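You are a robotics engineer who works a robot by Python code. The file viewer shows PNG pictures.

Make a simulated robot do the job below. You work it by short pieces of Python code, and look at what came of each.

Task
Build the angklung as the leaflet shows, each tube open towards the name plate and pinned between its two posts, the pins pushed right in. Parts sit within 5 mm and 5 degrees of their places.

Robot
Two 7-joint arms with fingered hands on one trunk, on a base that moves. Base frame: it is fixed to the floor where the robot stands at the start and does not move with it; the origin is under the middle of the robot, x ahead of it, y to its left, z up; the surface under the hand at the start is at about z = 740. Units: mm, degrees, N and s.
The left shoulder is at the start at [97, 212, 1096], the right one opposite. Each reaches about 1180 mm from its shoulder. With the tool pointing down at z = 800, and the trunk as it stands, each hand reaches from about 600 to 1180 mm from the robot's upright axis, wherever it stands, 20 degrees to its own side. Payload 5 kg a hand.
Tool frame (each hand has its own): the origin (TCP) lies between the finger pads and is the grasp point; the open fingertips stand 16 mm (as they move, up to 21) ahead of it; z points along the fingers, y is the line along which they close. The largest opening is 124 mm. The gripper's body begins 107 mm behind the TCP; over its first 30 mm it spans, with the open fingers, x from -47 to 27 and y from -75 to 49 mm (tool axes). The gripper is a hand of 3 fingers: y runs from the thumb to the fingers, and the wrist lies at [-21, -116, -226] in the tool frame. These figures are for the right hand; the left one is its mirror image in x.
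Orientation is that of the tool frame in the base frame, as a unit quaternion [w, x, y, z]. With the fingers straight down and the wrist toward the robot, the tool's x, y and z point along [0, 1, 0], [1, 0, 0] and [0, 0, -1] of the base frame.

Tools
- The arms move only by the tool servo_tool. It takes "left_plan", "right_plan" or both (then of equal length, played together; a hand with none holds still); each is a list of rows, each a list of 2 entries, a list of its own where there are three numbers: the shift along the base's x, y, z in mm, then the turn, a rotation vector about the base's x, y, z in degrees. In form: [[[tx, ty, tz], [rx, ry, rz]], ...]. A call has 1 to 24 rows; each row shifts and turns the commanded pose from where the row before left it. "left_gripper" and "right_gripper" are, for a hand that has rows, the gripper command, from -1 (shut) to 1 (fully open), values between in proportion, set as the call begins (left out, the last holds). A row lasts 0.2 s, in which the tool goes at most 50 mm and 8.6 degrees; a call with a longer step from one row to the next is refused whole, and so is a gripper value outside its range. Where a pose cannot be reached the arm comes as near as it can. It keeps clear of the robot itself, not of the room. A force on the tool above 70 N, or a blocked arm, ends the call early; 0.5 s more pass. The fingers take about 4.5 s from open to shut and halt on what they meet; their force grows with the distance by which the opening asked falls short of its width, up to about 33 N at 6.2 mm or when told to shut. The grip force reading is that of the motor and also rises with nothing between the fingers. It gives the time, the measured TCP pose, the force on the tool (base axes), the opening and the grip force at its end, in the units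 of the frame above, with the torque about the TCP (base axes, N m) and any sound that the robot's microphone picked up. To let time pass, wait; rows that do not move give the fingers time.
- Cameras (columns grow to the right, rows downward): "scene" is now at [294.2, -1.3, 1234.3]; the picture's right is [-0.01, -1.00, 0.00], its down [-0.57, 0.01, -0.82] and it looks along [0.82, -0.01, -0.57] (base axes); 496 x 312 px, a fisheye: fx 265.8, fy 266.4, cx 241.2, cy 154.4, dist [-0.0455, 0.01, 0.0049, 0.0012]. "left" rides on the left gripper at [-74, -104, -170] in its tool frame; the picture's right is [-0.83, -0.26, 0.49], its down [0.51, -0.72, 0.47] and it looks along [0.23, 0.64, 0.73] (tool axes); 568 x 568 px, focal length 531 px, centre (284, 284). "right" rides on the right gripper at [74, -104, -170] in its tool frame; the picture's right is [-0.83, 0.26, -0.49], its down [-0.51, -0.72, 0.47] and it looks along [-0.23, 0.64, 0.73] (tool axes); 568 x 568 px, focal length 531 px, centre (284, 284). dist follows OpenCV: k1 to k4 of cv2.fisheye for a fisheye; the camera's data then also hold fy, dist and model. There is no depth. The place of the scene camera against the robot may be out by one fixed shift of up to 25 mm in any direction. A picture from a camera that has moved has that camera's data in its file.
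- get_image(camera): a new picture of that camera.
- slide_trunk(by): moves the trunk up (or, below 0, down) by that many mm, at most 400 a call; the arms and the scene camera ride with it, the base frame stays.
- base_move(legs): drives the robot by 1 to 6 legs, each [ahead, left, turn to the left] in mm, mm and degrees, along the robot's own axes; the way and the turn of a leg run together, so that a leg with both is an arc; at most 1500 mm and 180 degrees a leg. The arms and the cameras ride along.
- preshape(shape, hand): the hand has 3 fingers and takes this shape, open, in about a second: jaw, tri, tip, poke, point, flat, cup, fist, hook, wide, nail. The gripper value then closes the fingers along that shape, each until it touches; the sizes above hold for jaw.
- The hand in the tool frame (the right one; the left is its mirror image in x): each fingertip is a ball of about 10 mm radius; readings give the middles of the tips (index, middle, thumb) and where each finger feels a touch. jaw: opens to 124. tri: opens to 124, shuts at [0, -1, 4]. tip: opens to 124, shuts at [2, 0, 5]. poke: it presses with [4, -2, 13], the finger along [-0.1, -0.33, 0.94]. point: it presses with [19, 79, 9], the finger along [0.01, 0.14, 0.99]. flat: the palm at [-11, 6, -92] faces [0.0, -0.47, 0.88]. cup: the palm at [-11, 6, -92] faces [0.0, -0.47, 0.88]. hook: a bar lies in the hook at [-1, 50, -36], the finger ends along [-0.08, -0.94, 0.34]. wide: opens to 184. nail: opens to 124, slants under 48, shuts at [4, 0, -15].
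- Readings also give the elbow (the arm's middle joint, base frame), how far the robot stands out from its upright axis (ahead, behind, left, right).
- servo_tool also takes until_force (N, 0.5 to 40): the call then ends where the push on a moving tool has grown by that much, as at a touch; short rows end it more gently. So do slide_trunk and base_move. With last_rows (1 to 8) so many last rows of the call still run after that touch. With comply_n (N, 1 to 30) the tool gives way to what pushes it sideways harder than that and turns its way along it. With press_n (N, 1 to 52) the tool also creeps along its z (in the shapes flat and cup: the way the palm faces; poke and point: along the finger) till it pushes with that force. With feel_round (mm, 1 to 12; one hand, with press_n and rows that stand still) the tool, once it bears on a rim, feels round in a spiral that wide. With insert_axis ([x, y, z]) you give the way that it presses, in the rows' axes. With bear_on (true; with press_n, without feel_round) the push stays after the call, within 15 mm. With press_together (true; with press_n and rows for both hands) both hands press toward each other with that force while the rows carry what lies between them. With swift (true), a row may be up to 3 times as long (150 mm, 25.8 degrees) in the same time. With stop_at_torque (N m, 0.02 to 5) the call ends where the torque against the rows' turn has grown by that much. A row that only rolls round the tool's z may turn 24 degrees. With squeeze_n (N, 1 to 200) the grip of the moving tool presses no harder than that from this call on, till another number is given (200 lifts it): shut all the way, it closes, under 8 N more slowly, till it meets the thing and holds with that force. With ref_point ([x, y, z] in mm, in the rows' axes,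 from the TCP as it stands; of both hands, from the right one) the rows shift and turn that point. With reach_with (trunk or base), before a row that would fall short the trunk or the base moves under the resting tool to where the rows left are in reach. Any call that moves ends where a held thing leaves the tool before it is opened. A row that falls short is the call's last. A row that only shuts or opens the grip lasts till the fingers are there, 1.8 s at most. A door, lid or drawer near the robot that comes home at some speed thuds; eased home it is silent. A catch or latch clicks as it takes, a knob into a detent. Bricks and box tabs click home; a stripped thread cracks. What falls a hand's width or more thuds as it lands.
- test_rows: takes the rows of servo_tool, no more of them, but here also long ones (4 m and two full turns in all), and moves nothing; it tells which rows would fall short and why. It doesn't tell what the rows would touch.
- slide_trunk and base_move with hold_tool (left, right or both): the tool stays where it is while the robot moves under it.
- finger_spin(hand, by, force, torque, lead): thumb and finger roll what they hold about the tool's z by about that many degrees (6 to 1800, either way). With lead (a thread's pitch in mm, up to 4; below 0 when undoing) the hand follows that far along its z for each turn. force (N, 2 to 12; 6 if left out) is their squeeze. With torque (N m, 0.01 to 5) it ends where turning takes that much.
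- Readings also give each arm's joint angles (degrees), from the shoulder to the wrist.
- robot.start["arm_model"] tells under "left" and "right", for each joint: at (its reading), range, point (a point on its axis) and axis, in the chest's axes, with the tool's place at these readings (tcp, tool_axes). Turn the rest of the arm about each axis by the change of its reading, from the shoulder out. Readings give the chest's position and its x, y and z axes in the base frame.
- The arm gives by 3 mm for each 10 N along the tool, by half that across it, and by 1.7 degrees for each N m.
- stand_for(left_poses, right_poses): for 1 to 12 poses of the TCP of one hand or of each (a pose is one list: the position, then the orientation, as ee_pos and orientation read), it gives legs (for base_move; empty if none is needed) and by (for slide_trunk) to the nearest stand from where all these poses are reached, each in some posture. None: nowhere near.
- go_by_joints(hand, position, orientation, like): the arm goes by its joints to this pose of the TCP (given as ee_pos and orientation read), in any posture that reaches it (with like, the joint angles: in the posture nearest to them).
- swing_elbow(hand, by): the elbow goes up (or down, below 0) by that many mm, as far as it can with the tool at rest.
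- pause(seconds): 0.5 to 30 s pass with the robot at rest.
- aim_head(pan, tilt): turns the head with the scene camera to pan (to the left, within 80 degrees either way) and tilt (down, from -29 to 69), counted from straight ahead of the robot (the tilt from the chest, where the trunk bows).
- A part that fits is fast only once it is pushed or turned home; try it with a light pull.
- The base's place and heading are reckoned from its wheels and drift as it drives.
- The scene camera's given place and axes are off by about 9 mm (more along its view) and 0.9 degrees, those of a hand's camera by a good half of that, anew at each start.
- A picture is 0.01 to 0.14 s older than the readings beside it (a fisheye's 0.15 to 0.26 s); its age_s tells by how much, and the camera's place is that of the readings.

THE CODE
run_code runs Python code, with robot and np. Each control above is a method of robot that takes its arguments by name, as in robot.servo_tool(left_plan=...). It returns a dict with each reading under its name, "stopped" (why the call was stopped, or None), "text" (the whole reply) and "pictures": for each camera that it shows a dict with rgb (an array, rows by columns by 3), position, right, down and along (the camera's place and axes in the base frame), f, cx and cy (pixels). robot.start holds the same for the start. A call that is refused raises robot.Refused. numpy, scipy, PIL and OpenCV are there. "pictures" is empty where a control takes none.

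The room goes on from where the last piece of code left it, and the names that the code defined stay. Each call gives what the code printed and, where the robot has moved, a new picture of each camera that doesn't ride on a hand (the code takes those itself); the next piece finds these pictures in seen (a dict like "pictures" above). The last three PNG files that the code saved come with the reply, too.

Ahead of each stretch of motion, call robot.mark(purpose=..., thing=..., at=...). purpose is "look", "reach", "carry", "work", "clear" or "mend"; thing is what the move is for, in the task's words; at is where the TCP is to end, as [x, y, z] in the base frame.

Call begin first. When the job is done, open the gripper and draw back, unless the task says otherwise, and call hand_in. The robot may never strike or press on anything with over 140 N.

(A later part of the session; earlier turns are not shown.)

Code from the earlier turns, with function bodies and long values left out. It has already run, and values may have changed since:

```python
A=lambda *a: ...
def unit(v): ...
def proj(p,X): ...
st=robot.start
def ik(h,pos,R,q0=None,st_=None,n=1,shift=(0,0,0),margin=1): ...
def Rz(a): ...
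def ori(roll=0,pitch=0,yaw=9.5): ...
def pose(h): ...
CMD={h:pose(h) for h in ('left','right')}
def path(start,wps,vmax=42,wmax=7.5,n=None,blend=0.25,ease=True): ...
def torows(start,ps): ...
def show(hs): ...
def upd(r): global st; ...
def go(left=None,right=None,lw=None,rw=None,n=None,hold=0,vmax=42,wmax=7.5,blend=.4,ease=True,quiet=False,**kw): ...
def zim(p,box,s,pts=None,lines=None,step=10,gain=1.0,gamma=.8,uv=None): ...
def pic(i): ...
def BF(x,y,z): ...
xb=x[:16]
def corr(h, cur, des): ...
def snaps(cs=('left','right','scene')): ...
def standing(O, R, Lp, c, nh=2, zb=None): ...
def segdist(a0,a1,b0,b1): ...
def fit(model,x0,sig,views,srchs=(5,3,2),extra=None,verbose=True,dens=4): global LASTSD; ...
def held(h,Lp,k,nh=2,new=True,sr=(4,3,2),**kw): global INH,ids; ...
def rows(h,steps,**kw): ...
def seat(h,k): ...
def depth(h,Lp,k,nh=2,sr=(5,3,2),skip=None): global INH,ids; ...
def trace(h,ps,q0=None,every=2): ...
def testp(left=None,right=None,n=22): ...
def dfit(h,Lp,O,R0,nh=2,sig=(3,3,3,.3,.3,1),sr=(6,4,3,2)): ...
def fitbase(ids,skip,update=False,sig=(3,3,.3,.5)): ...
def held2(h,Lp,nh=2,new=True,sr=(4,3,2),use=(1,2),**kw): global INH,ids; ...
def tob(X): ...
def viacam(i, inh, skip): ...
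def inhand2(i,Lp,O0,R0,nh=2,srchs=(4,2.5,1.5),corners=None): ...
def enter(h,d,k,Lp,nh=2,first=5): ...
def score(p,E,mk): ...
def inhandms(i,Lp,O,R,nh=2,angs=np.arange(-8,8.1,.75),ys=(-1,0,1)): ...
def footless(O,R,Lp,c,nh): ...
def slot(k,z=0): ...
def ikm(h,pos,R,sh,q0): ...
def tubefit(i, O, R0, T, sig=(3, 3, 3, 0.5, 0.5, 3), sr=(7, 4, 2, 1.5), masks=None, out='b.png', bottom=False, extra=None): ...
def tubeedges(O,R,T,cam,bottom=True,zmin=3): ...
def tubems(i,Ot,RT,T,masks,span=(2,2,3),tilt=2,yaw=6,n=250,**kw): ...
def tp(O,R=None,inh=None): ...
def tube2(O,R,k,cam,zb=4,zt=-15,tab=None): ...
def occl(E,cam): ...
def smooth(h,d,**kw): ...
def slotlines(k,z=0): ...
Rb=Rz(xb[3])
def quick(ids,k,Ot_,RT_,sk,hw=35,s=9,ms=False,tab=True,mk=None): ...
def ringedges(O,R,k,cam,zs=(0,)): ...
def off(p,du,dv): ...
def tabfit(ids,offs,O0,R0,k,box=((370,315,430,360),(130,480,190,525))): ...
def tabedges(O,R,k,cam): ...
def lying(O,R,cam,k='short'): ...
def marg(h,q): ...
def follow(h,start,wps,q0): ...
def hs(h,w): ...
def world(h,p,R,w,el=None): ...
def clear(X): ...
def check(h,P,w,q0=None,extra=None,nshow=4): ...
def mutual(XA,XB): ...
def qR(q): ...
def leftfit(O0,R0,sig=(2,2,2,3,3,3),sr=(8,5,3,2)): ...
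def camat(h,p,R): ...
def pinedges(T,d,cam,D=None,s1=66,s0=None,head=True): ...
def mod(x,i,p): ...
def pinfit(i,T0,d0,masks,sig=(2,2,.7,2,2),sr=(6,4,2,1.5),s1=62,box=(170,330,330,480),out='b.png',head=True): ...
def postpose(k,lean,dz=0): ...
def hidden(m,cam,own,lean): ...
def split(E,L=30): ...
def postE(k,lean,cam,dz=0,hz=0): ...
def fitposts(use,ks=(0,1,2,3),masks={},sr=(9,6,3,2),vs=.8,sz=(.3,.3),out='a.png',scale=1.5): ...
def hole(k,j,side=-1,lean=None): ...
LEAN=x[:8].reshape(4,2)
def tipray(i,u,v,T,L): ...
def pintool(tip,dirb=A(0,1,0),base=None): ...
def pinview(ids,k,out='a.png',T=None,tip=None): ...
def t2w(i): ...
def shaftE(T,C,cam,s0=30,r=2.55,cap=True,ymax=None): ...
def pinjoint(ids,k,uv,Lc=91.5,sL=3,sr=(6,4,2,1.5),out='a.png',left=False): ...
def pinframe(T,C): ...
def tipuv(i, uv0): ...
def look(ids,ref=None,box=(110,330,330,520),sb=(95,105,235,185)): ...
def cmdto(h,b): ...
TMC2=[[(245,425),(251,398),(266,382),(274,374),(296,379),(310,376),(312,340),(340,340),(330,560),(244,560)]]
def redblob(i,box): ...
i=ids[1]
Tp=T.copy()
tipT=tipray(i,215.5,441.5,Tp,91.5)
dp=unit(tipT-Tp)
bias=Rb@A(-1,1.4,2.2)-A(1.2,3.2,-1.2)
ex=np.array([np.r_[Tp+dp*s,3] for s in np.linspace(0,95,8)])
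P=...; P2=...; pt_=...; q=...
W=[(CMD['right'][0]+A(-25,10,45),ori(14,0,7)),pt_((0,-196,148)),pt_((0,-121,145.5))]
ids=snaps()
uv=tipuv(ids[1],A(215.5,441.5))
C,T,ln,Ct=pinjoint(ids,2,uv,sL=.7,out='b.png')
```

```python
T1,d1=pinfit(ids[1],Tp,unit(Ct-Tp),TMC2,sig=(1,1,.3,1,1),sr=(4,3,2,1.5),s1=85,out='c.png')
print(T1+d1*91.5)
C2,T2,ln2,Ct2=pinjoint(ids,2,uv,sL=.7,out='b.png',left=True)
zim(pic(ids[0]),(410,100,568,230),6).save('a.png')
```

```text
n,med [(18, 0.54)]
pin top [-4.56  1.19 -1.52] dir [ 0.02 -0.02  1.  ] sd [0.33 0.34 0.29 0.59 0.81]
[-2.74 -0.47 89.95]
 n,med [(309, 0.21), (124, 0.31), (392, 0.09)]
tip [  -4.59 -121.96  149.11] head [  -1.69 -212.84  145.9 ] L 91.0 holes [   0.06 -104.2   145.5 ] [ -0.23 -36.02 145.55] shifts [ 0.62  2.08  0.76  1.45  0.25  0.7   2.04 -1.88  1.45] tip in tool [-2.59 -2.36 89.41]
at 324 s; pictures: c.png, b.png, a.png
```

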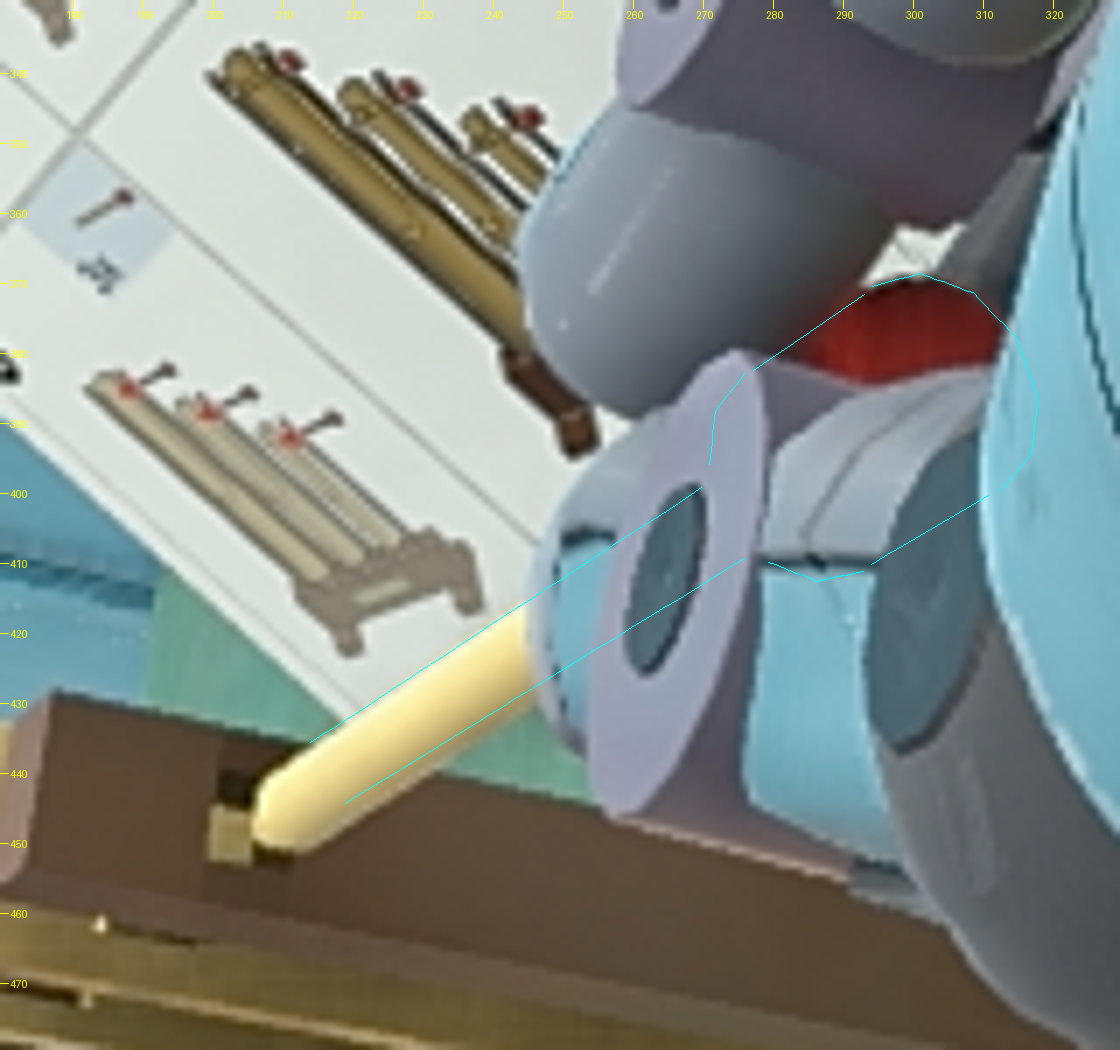

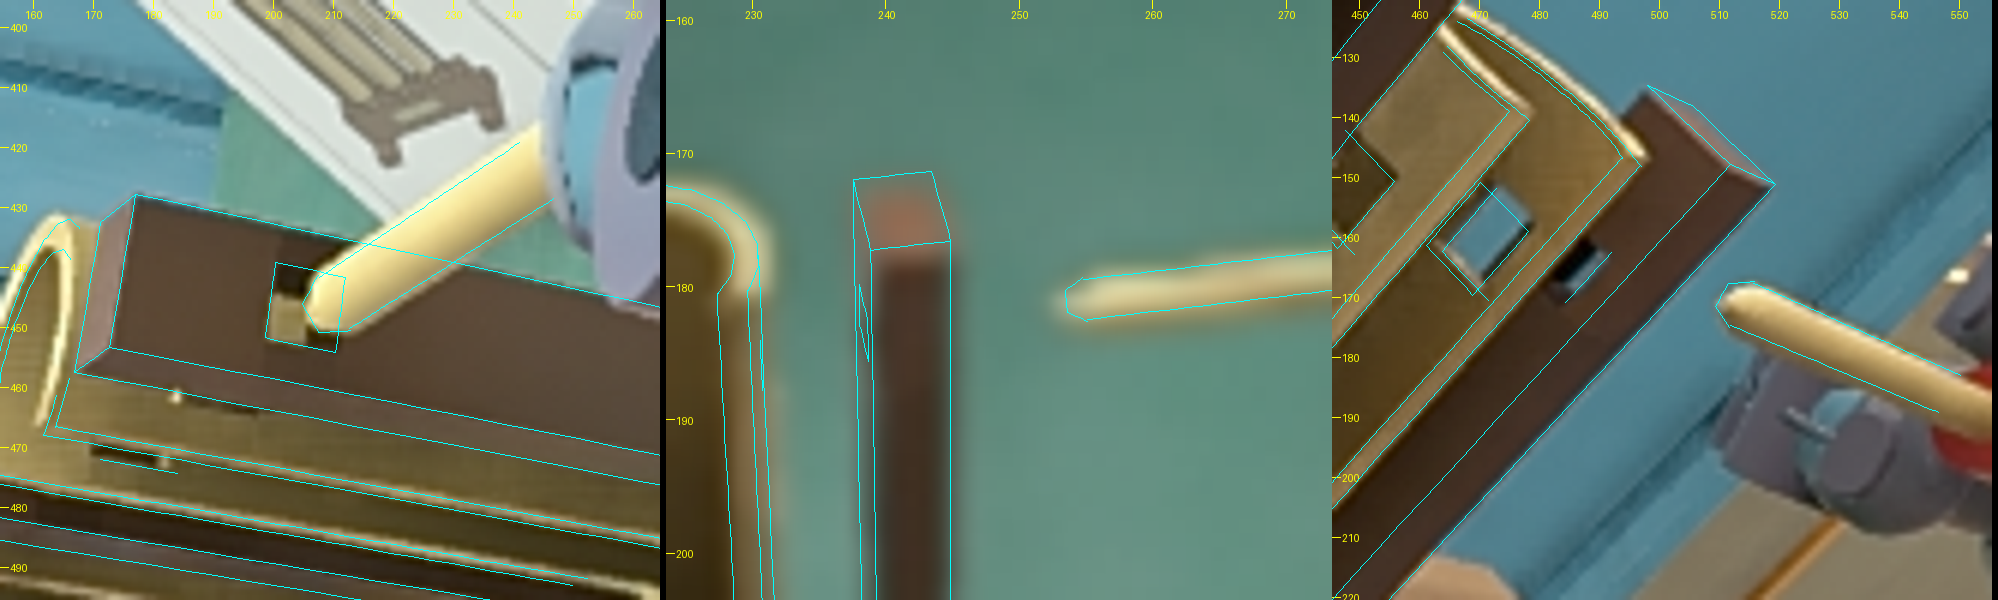

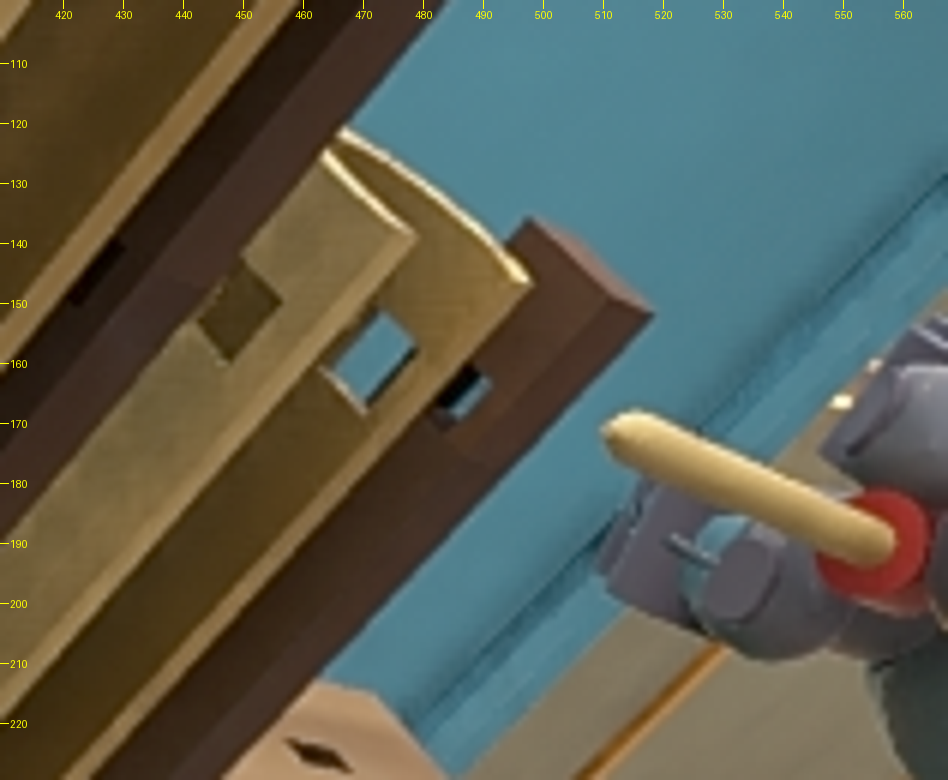

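```python
Cm=(C+C2)/2; Tm=(T+T2)/2
tg=corr('right',pinframe(Tm,Cm),(BF(.1,-112,145.4),Rb))
robot.mark(purpose='work',thing='third pin',at=BF(0,-119,151).round(0).tolist())
r=go(right=[tg],n=4,hold=3)
ids=snaps(); print(st.get('right_touch'))
uv=tipuv(ids[1],uv); print(uv)
C,T,ln,Ct=pinjoint(ids,2,uv,sL=.7,out='b.png')
C2,T2,ln2,Ct2=pinjoint(ids,2,uv,sL=.7,out='b.png',left=True)
look(ids,sb=(185,145,325,225))
Rr=pic(ids[1]); h0=hole(3,0)
print([ (proj(Rr,h0+Rb[:,k])-proj(Rr,h0)).round(2) for k in range(3)])
Ll=pic(ids[0]); print([ (proj(Ll,h0+Rb[:,k])-proj(Ll,h0)).round(2) for k in range(3)])
```

```text
t 325.4 stopped None chest [70.1, -94.2, 1110.1] base [-9.3, -88.9, -0.1]
right [ 662.5 -199.2  944.3] dpos [ 1.26  3.45 -2.67] drot [-0.   -0.27  0.23] F [-0.5, 0.1, -0.4] M [0.03, -0.03, 0.02] w 1.7 gf 7.6
  tips [[8.3, 4.8, 4.1], [-16.2, 10.7, 5.0], [0.8, -13.0, 2.9]] q [86.6, 68.5, -62.8, 119.0, -45.2, 16.5, -142.5] elb [254.1, -740.8, 983.3]
   left_mean force [-0.09, 0.21, 0.1]
   right_mean force [-0.27, -0.1, -0.09]
   right_touch [[0.8, 3.1, 4.7], [-10.3, 5.8, 4.7], [-2.9, -4.9, 3.5]]
   right joints allow a turn about the tool's z of [360.0, -30.0]
[[0.8, 3.1, 4.7], [-10.3, 5.8, 4.7], [-2.9, -4.9, 3.5]]
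[210.5  443.75]
 n,med [(344, 0.22), (121, 0.3)]
tip [   1.72 -112.1   143.96] head [   0.92 -203.55  144.59] L 91.5 holes [   0.12 -104.06  145.5 ] [ -0.29 -36.16 145.55] shifts [0.23 0.41 1.22 0.77 0.22 0.68] tip in tool [-2.42 -1.   89.92]
 n,med [(343, 0.22), (123, 0.31), (395, 0.1)]
tip [   1.68 -112.17  143.95] head [   0.87 -203.65  144.6 ] L 91.5 holes [   0.05 -104.19  145.5 ] [ -0.26 -35.96 145.55] shifts [ 0.27  0.52  1.22  1.33  0.16  0.28  2.17 -2.11  1.5 ] tip in tool [-2.44 -0.98 89.96]
[array([ 0.24, -1.85]), array([-0.75,  0.48]), array([-1.71, -0.37])]
[array([-0.92, -0.95]), array([-0.76, -0.28]), array([ 1.08, -1.18])]
at 325 s; pictures: scene, b.png, a.png
```

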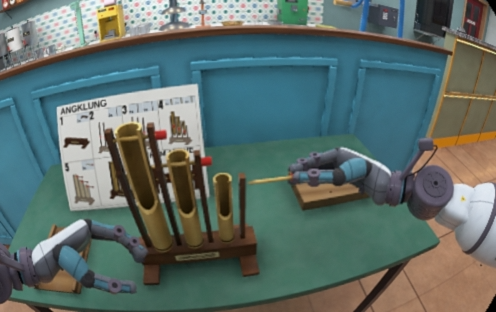

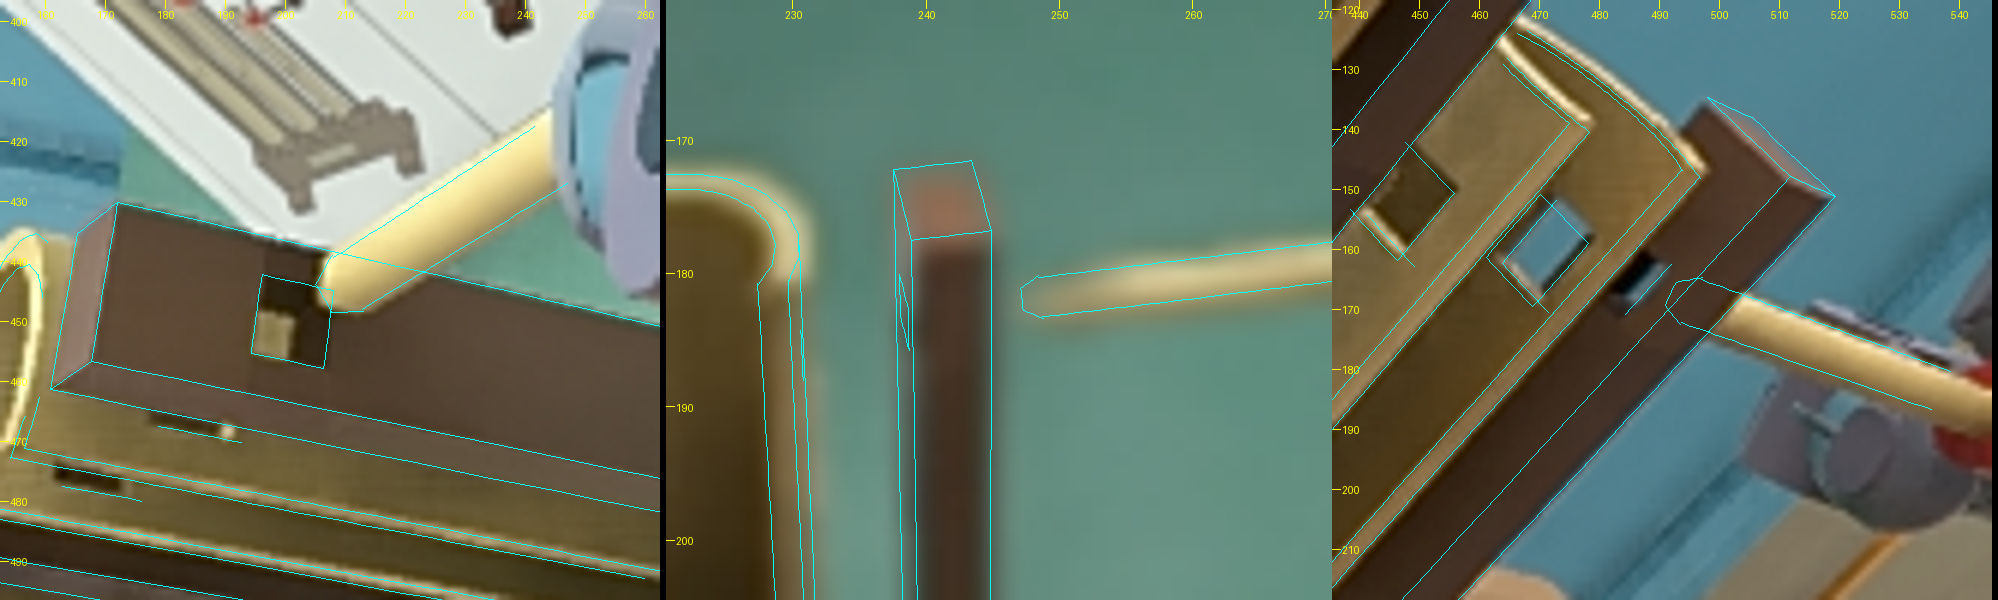

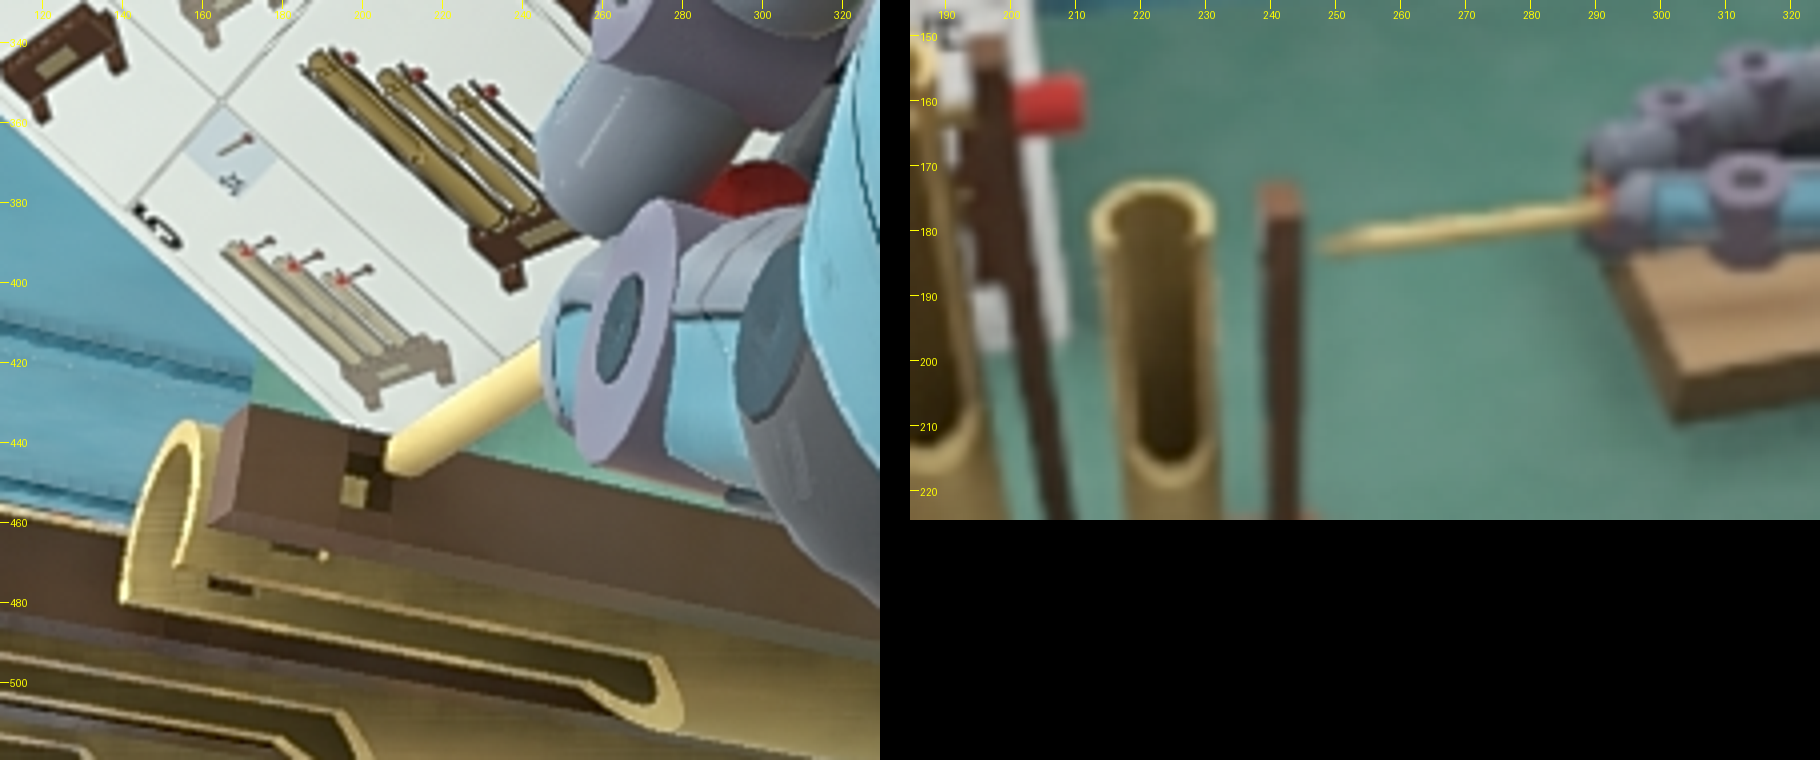

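```python
tg=corr('right',pinframe(T,C),(BF(.2,-108,145.3),Rb))
r=go(right=[tg],n=3,hold=3)
ids=snaps(); print(st.get('right_touch'))
uv=tipuv(ids[1],uv); print(uv)
C,T,ln,Ct=pinjoint(ids,2,uv,sL=.4,out='b.png',left=True)
look(ids,sb=(185,145,325,225))
```

```text
t 326.7 stopped None chest [70.2, -94.2, 1110.1] base [-9.3, -88.9, -0.1]
right [ 660.9 -194.6  945.4] dpos [ 1.08  4.17 -2.31] drot [ 0.07 -0.3  -0.32] F [0.3, 0.1, -0.2] M [0.02, -0.01, 0.01] w 1.7 gf 7.5
  tips [[8.3, 4.8, 4.1], [-16.2, 10.7, 5.0], [0.8, -13.0, 2.9]] q [86.4, 68.2, -62.6, 119.3, -45.1, 16.0, -142.5] elb [255.1, -737.4, 980.4]
   left_mean force [0.09, -0.23, 0.54]
   right_mean force [-0.11, -0.03, 0.26]
   right_touch [[1.1, 3.4, 5.6], [-11.4, 6.5, 5.0], [-3.4, -5.1, 3.7]]
   right joints allow a turn about the tool's z of [360.0, -30.0]
[[1.1, 3.4, 5.6], [-11.4, 6.5, 5.0], [-3.4, -5.1, 3.7]]
[210.75 443.25]
 n,med [(337, 0.24), (123, 0.26), (396, 0.1)]
tip [   1.48 -107.95  145.94] head [   0.31 -199.46  145.88] L 91.5 holes [   0.05 -104.14  145.5 ] [ -0.23 -36.02 145.55] shifts [ 1.74  2.01  1.65  1.28 -0.03  0.47  2.02 -1.88  1.41] tip in tool [-2.48 -0.66 90.  ]
at 327 s; pictures: scene, b.png, a.png
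```

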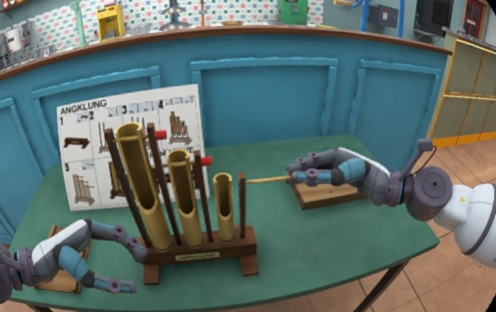

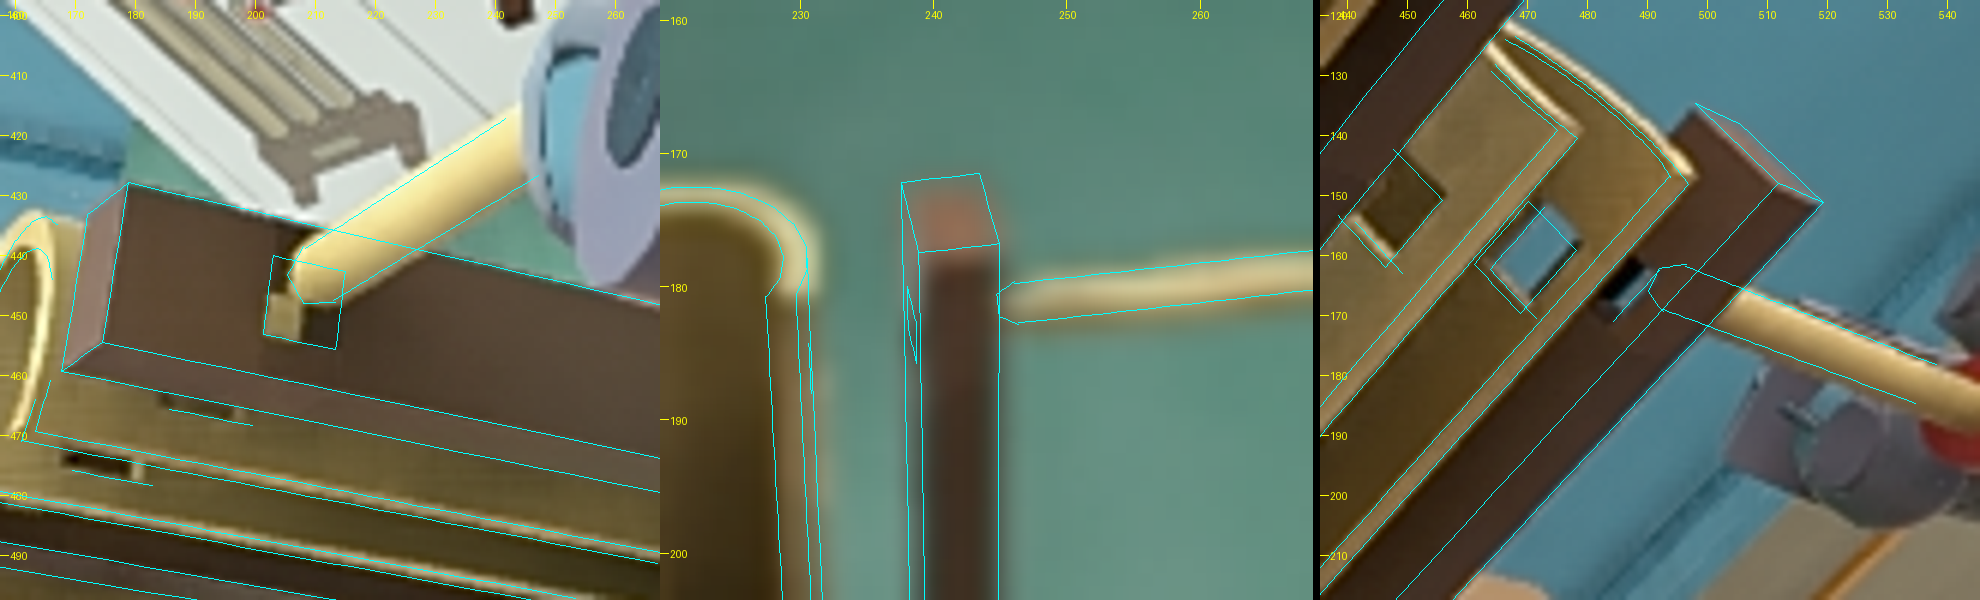

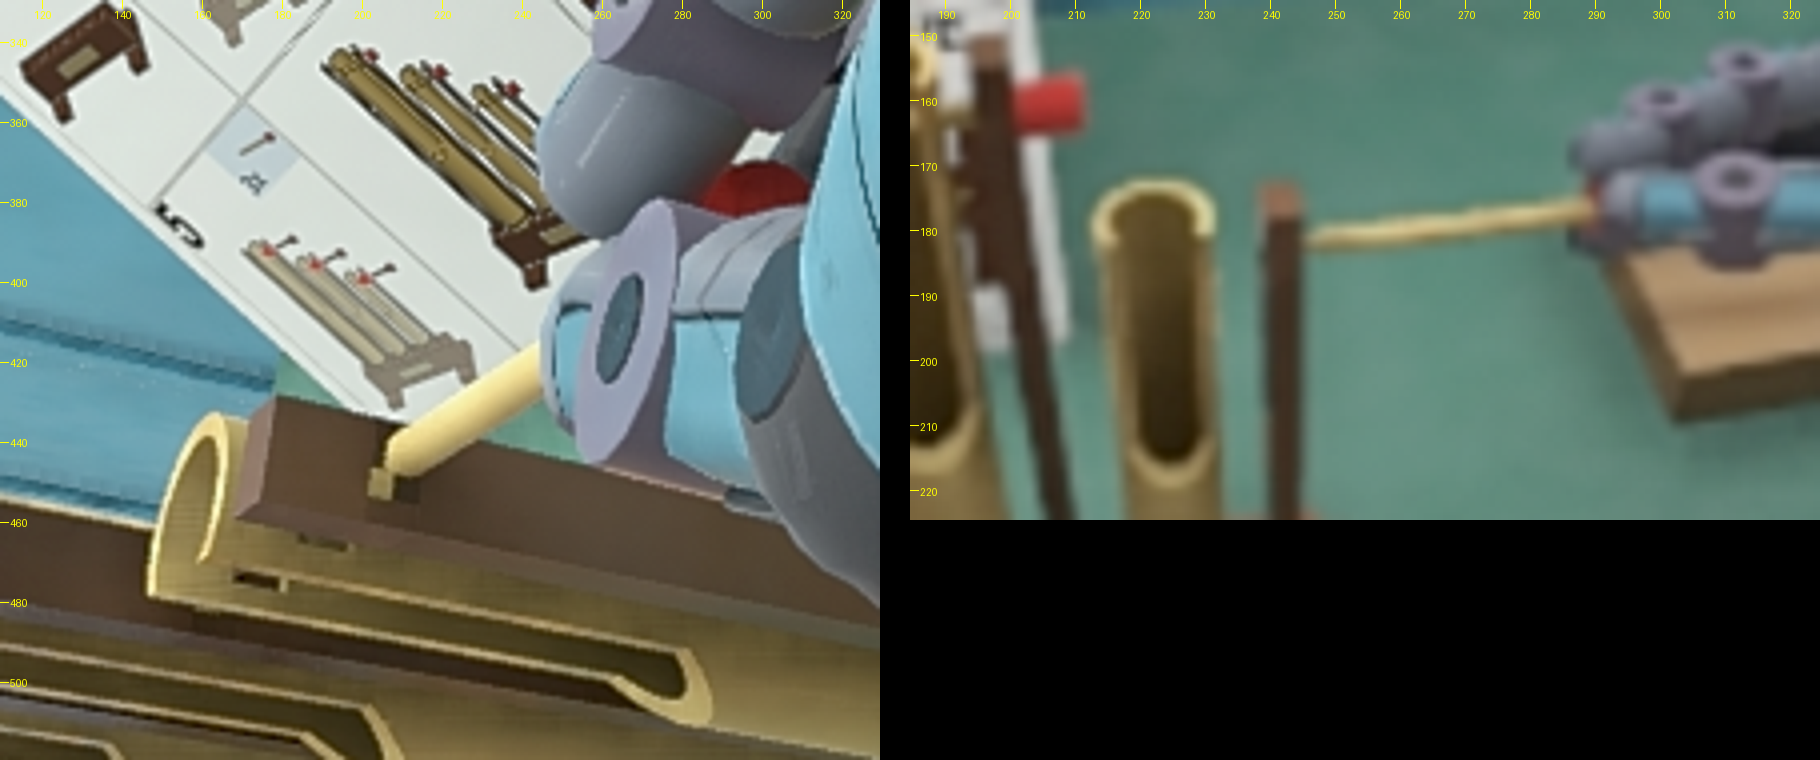

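```python
tg=corr('right',pinframe(T,C),(BF(.1,-106.8,145.5),Rb))
P=path(CMD['right'],[tg],n=2); P+=[(tg[0]+Rb@A(0,1.5*k,0),tg[1]) for k in range(1,11)]; P+=[P[-1]]*2
r=upd(robot.servo_tool(right_plan=torows(CMD['right'],P),until_force=2)); CMD['right']=P[-1]; show(['right'])
if r['stopped']: CMD['right']=(pose('right')[0],CMD['right'][1])
print(tob(pose('right')[0]))
ids=snaps(); look(ids,sb=(185,145,325,225))
zim(pic(ids[0]),(410,100,568,230),6).save('b.png')
```

```text
t 329.7 stopped None chest [70.2, -94.2, 1110.1] base [-9.3, -88.9, -0.1]
right [ 658.9 -179.5  946.3] dpos [ 2.02  3.39 -1.03] drot [ 0.19 -0.28 -0.38] F [0.3, 0.1, 0.8] M [0.01, 0.01, -0.01] w 1.7 gf 7.9
  tips [[8.3, 4.8, 4.1], [-16.2, 10.7, 5.0], [0.8, -13.0, 2.9]] q [88.3, 67.0, -64.8, 119.6, -47.5, 15.2, -140.1] elb [264.6, -733.2, 979.1]
   left_mean force [0.13, -0.32, -0.02]
   right_mean force [0.21, 0.21, -0.33]
   right_touch [[1.0, 3.0, 5.4], [-11.1, 6.0, 5.5], [-3.4, -4.8, 3.2]]
   right joints allow a turn about the tool's z of [360.0, -30.0]
[   1.03 -179.72  151.91]
at 330 s; pictures: scene, a.png, b.png
```

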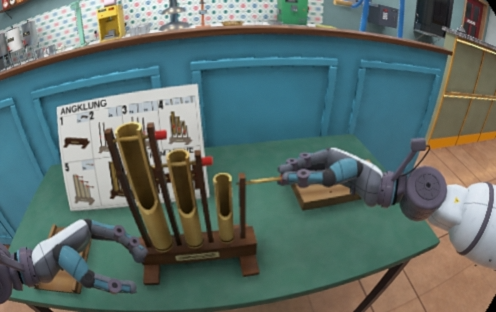

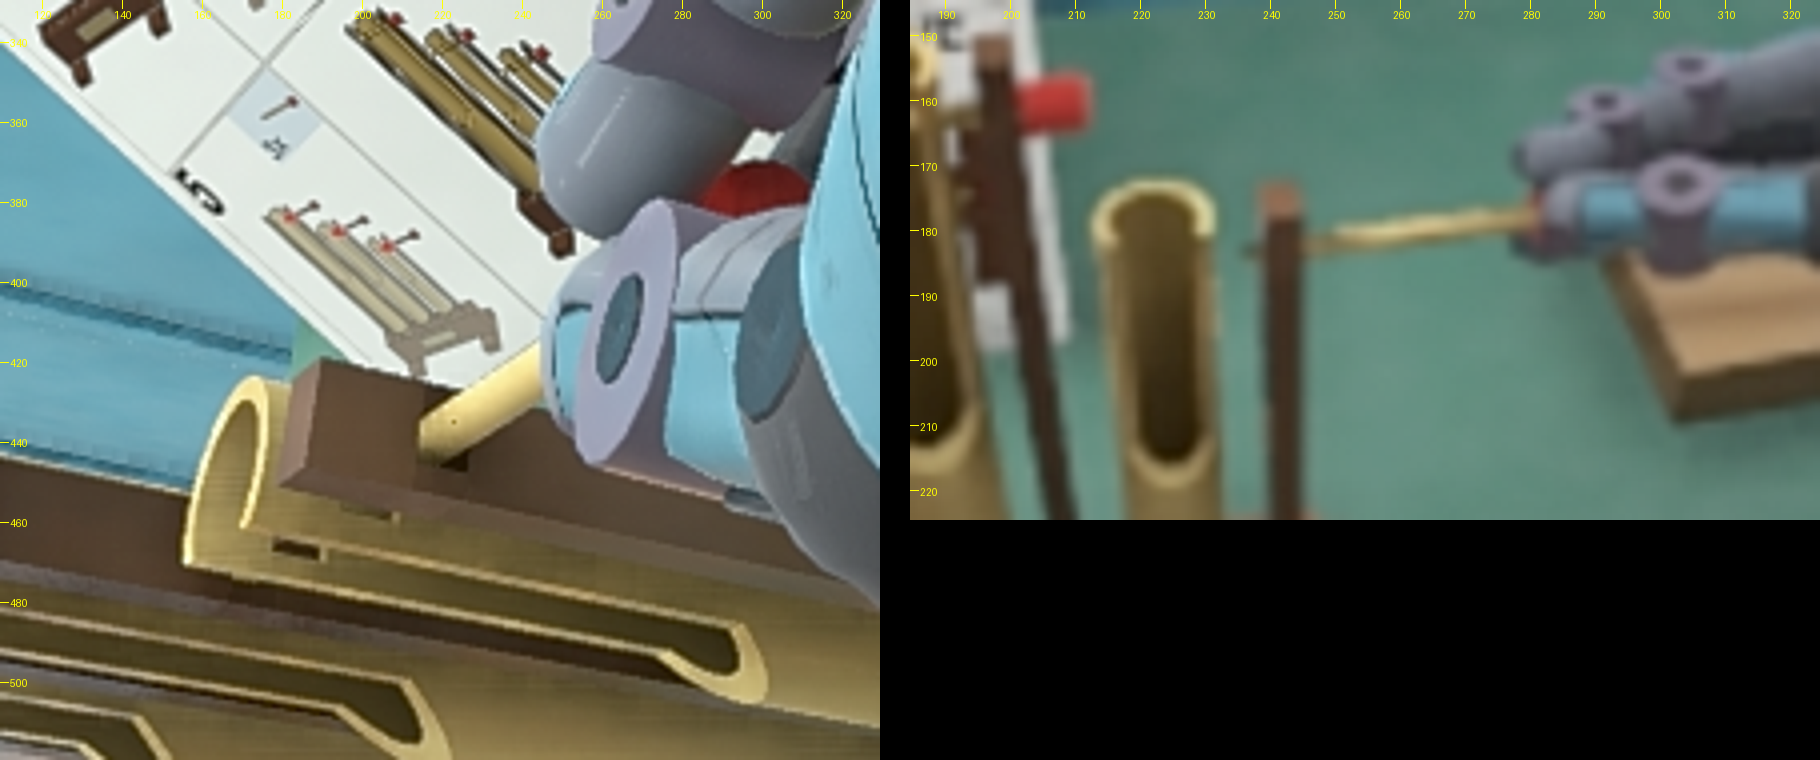

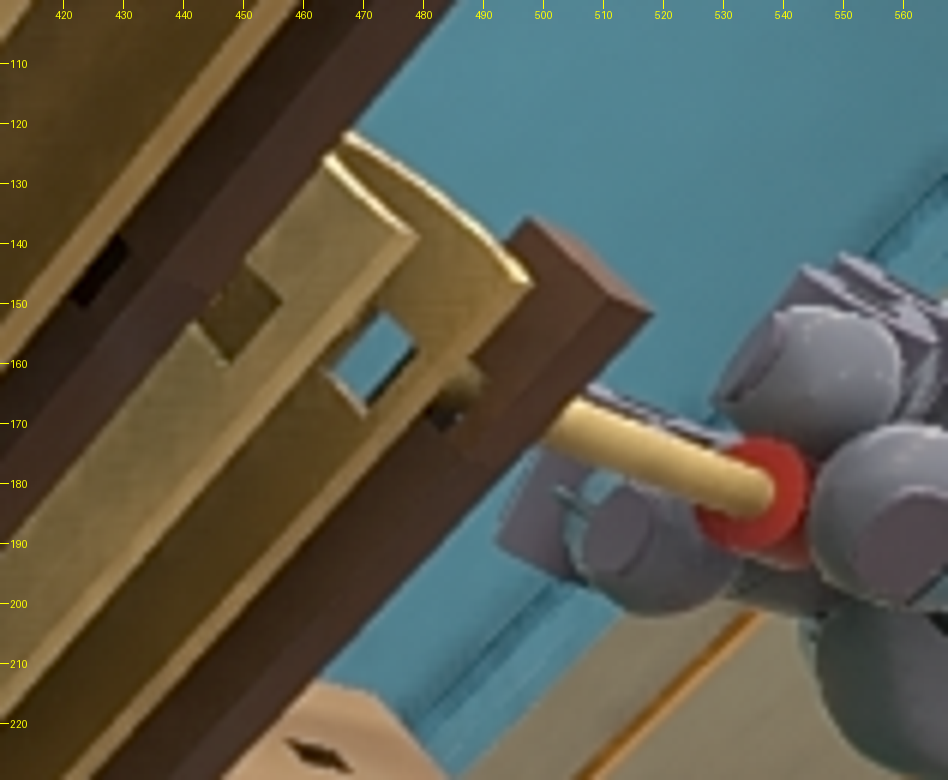

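```python
r=rows('right',[Rb@A(-.1,1.5,-.3)]*4+[Rb@A(0,1.6,0)]*15+[A(0,0,0)]*2,until_force=2)
print(tob(pose('right')[0]))
ids=snaps(); look(ids,sb=(165,145,305,225))
zim(pic(ids[0]),(410,100,568,230),6).save('b.png')
```

```text
t 334.1 stopped None chest [70.2, -94.1, 1110.1] base [-9.3, -88.9, -0.1]
right [ 654.6 -150.9  943.4] dpos [ 3.1   2.48 -2.73] drot [ 0.19 -0.28 -0.38] F [0.1, 0.1, 0.1] M [-0.04, -0.02, 0.0] w 1.7 gf 8.3
  tips [[8.3, 4.8, 4.1], [-16.2, 10.7, 5.0], [0.8, -13.0, 2.9]] q [94.0, 65.3, -71.9, 121.1, -53.6, 10.8, -133.6] elb [285.8, -726.8, 985.2]
   left_mean force [0.32, 0.28, 0.23]
   right_mean force [0.01, -0.12, 0.47]
   right_touch [[1.2, 3.4, 5.0], [-10.8, 6.0, 5.1], [-3.2, -5.6, 3.9]]
   right joints allow a turn about the tool's z of [360.0, -40.0]
[   1.54 -150.8   149.01]
at 334 s; pictures: scene, a.png, b.png
```

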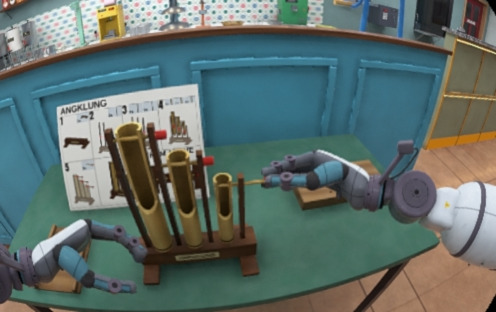

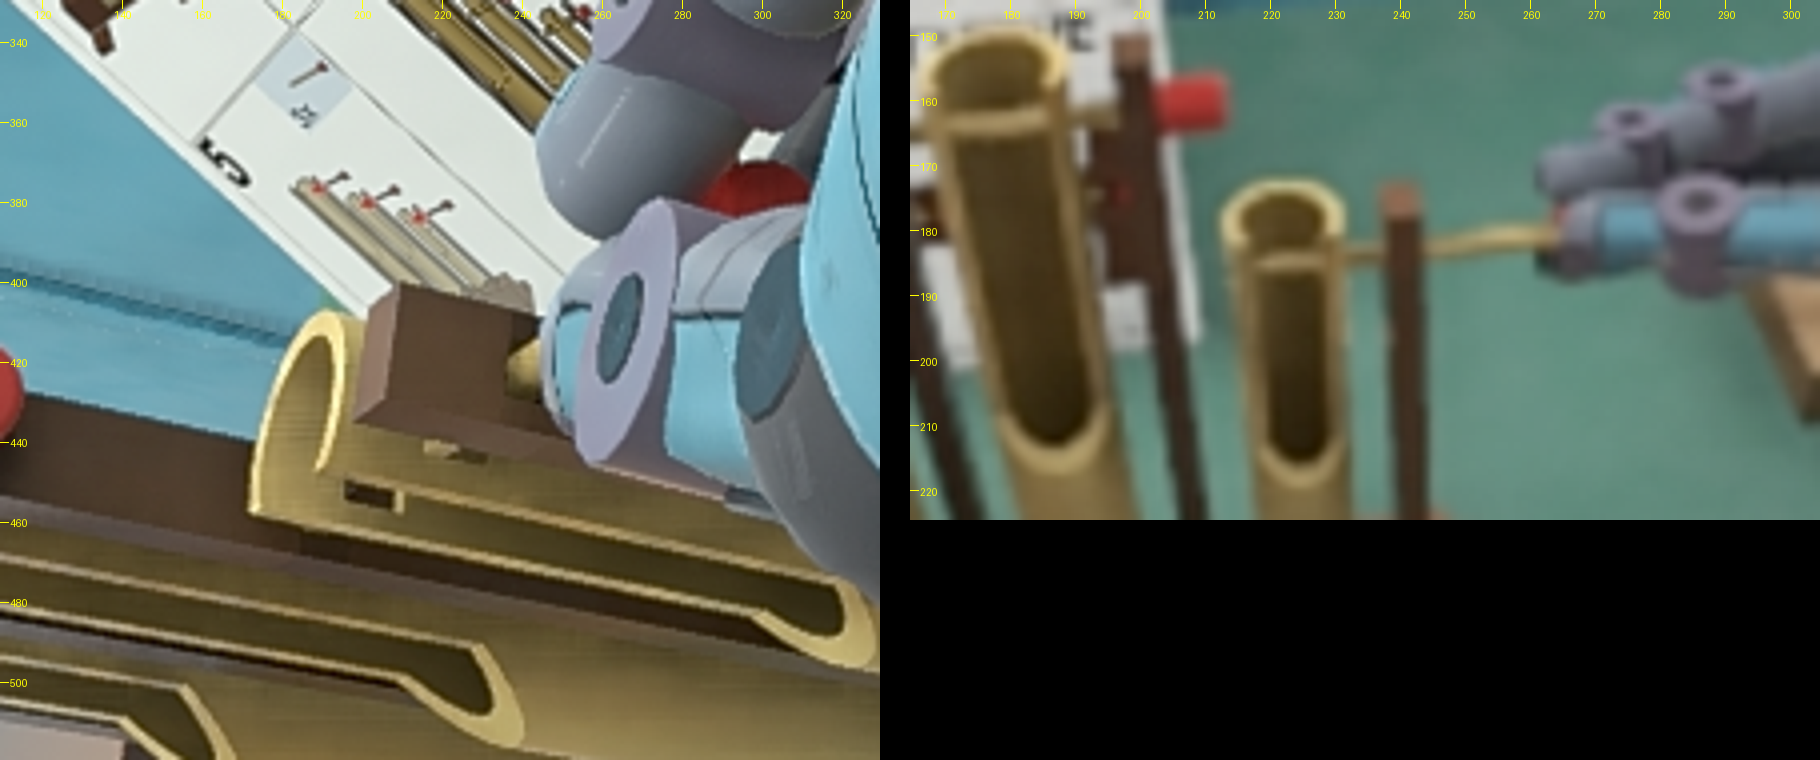

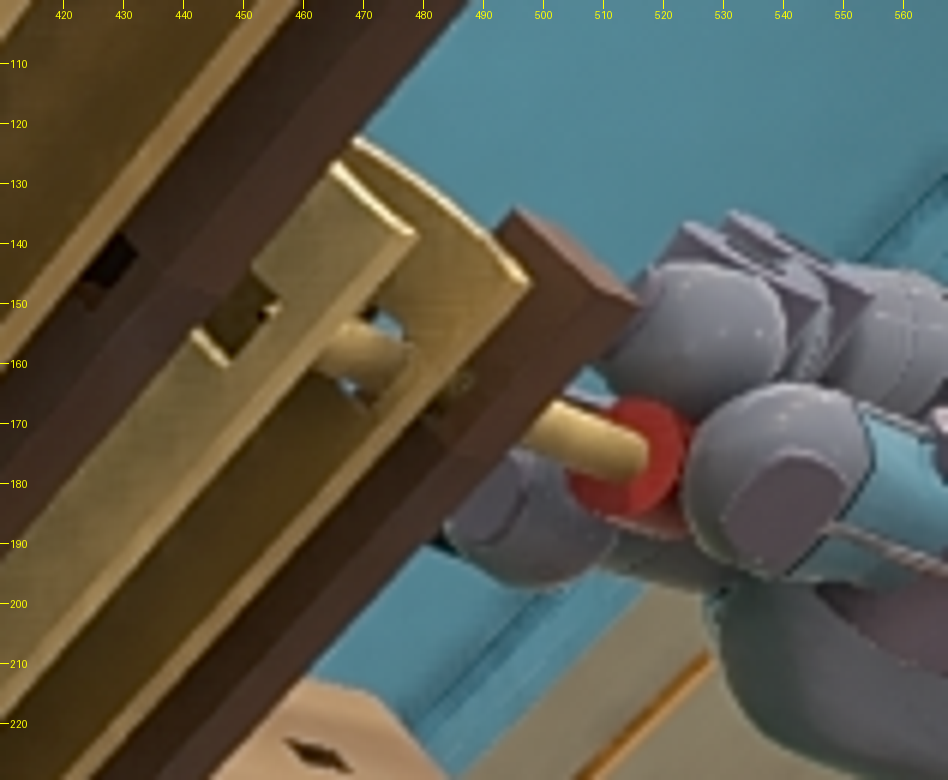

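```python
r=rows('right',[Rb@A(-.33,1.2,.33)]*3+[Rb@A(0,1.55,0)]*10+[A(0,0,0)]*2,until_force=2)
print(tob(pose('right')[0]))
ids=snaps(); look(ids,sb=(165,145,305,225))
zim(pic(ids[0]),(410,100,568,230),6).save('b.png')
```

```text
t 337.3 stopped None chest [70.1, -94.2, 1110.1] base [-9.3, -88.9, -0.1]
right [ 649.9 -130.9  944.7] dpos [ 2.55  3.81 -2.42] drot [ 0.19 -0.28 -0.38] F [-0.3, 0.2, -0.7] M [0.0, -0.01, -0.04] w 2.0 gf 7.9
  tips [[8.3, 4.8, 4.1], [-16.2, 10.7, 5.0], [0.8, -13.0, 2.9]] q [99.3, 64.4, -78.3, 122.3, -57.6, 7.4, -128.7] elb [302.9, -720.8, 1000.7]
   left_mean force [0.03, -0.23, 0.06]
   right_mean force [0.35, 0.05, -0.29]
   right_touch [[2.8, 2.7, 4.4], [-10.7, 5.7, 5.1], [-3.7, -4.9, 2.8]]
   right joints allow a turn about the tool's z of [360.0, -40.0]
[   0.23 -130.3   150.31]
at 337 s; pictures: scene, a.png, b.png
```

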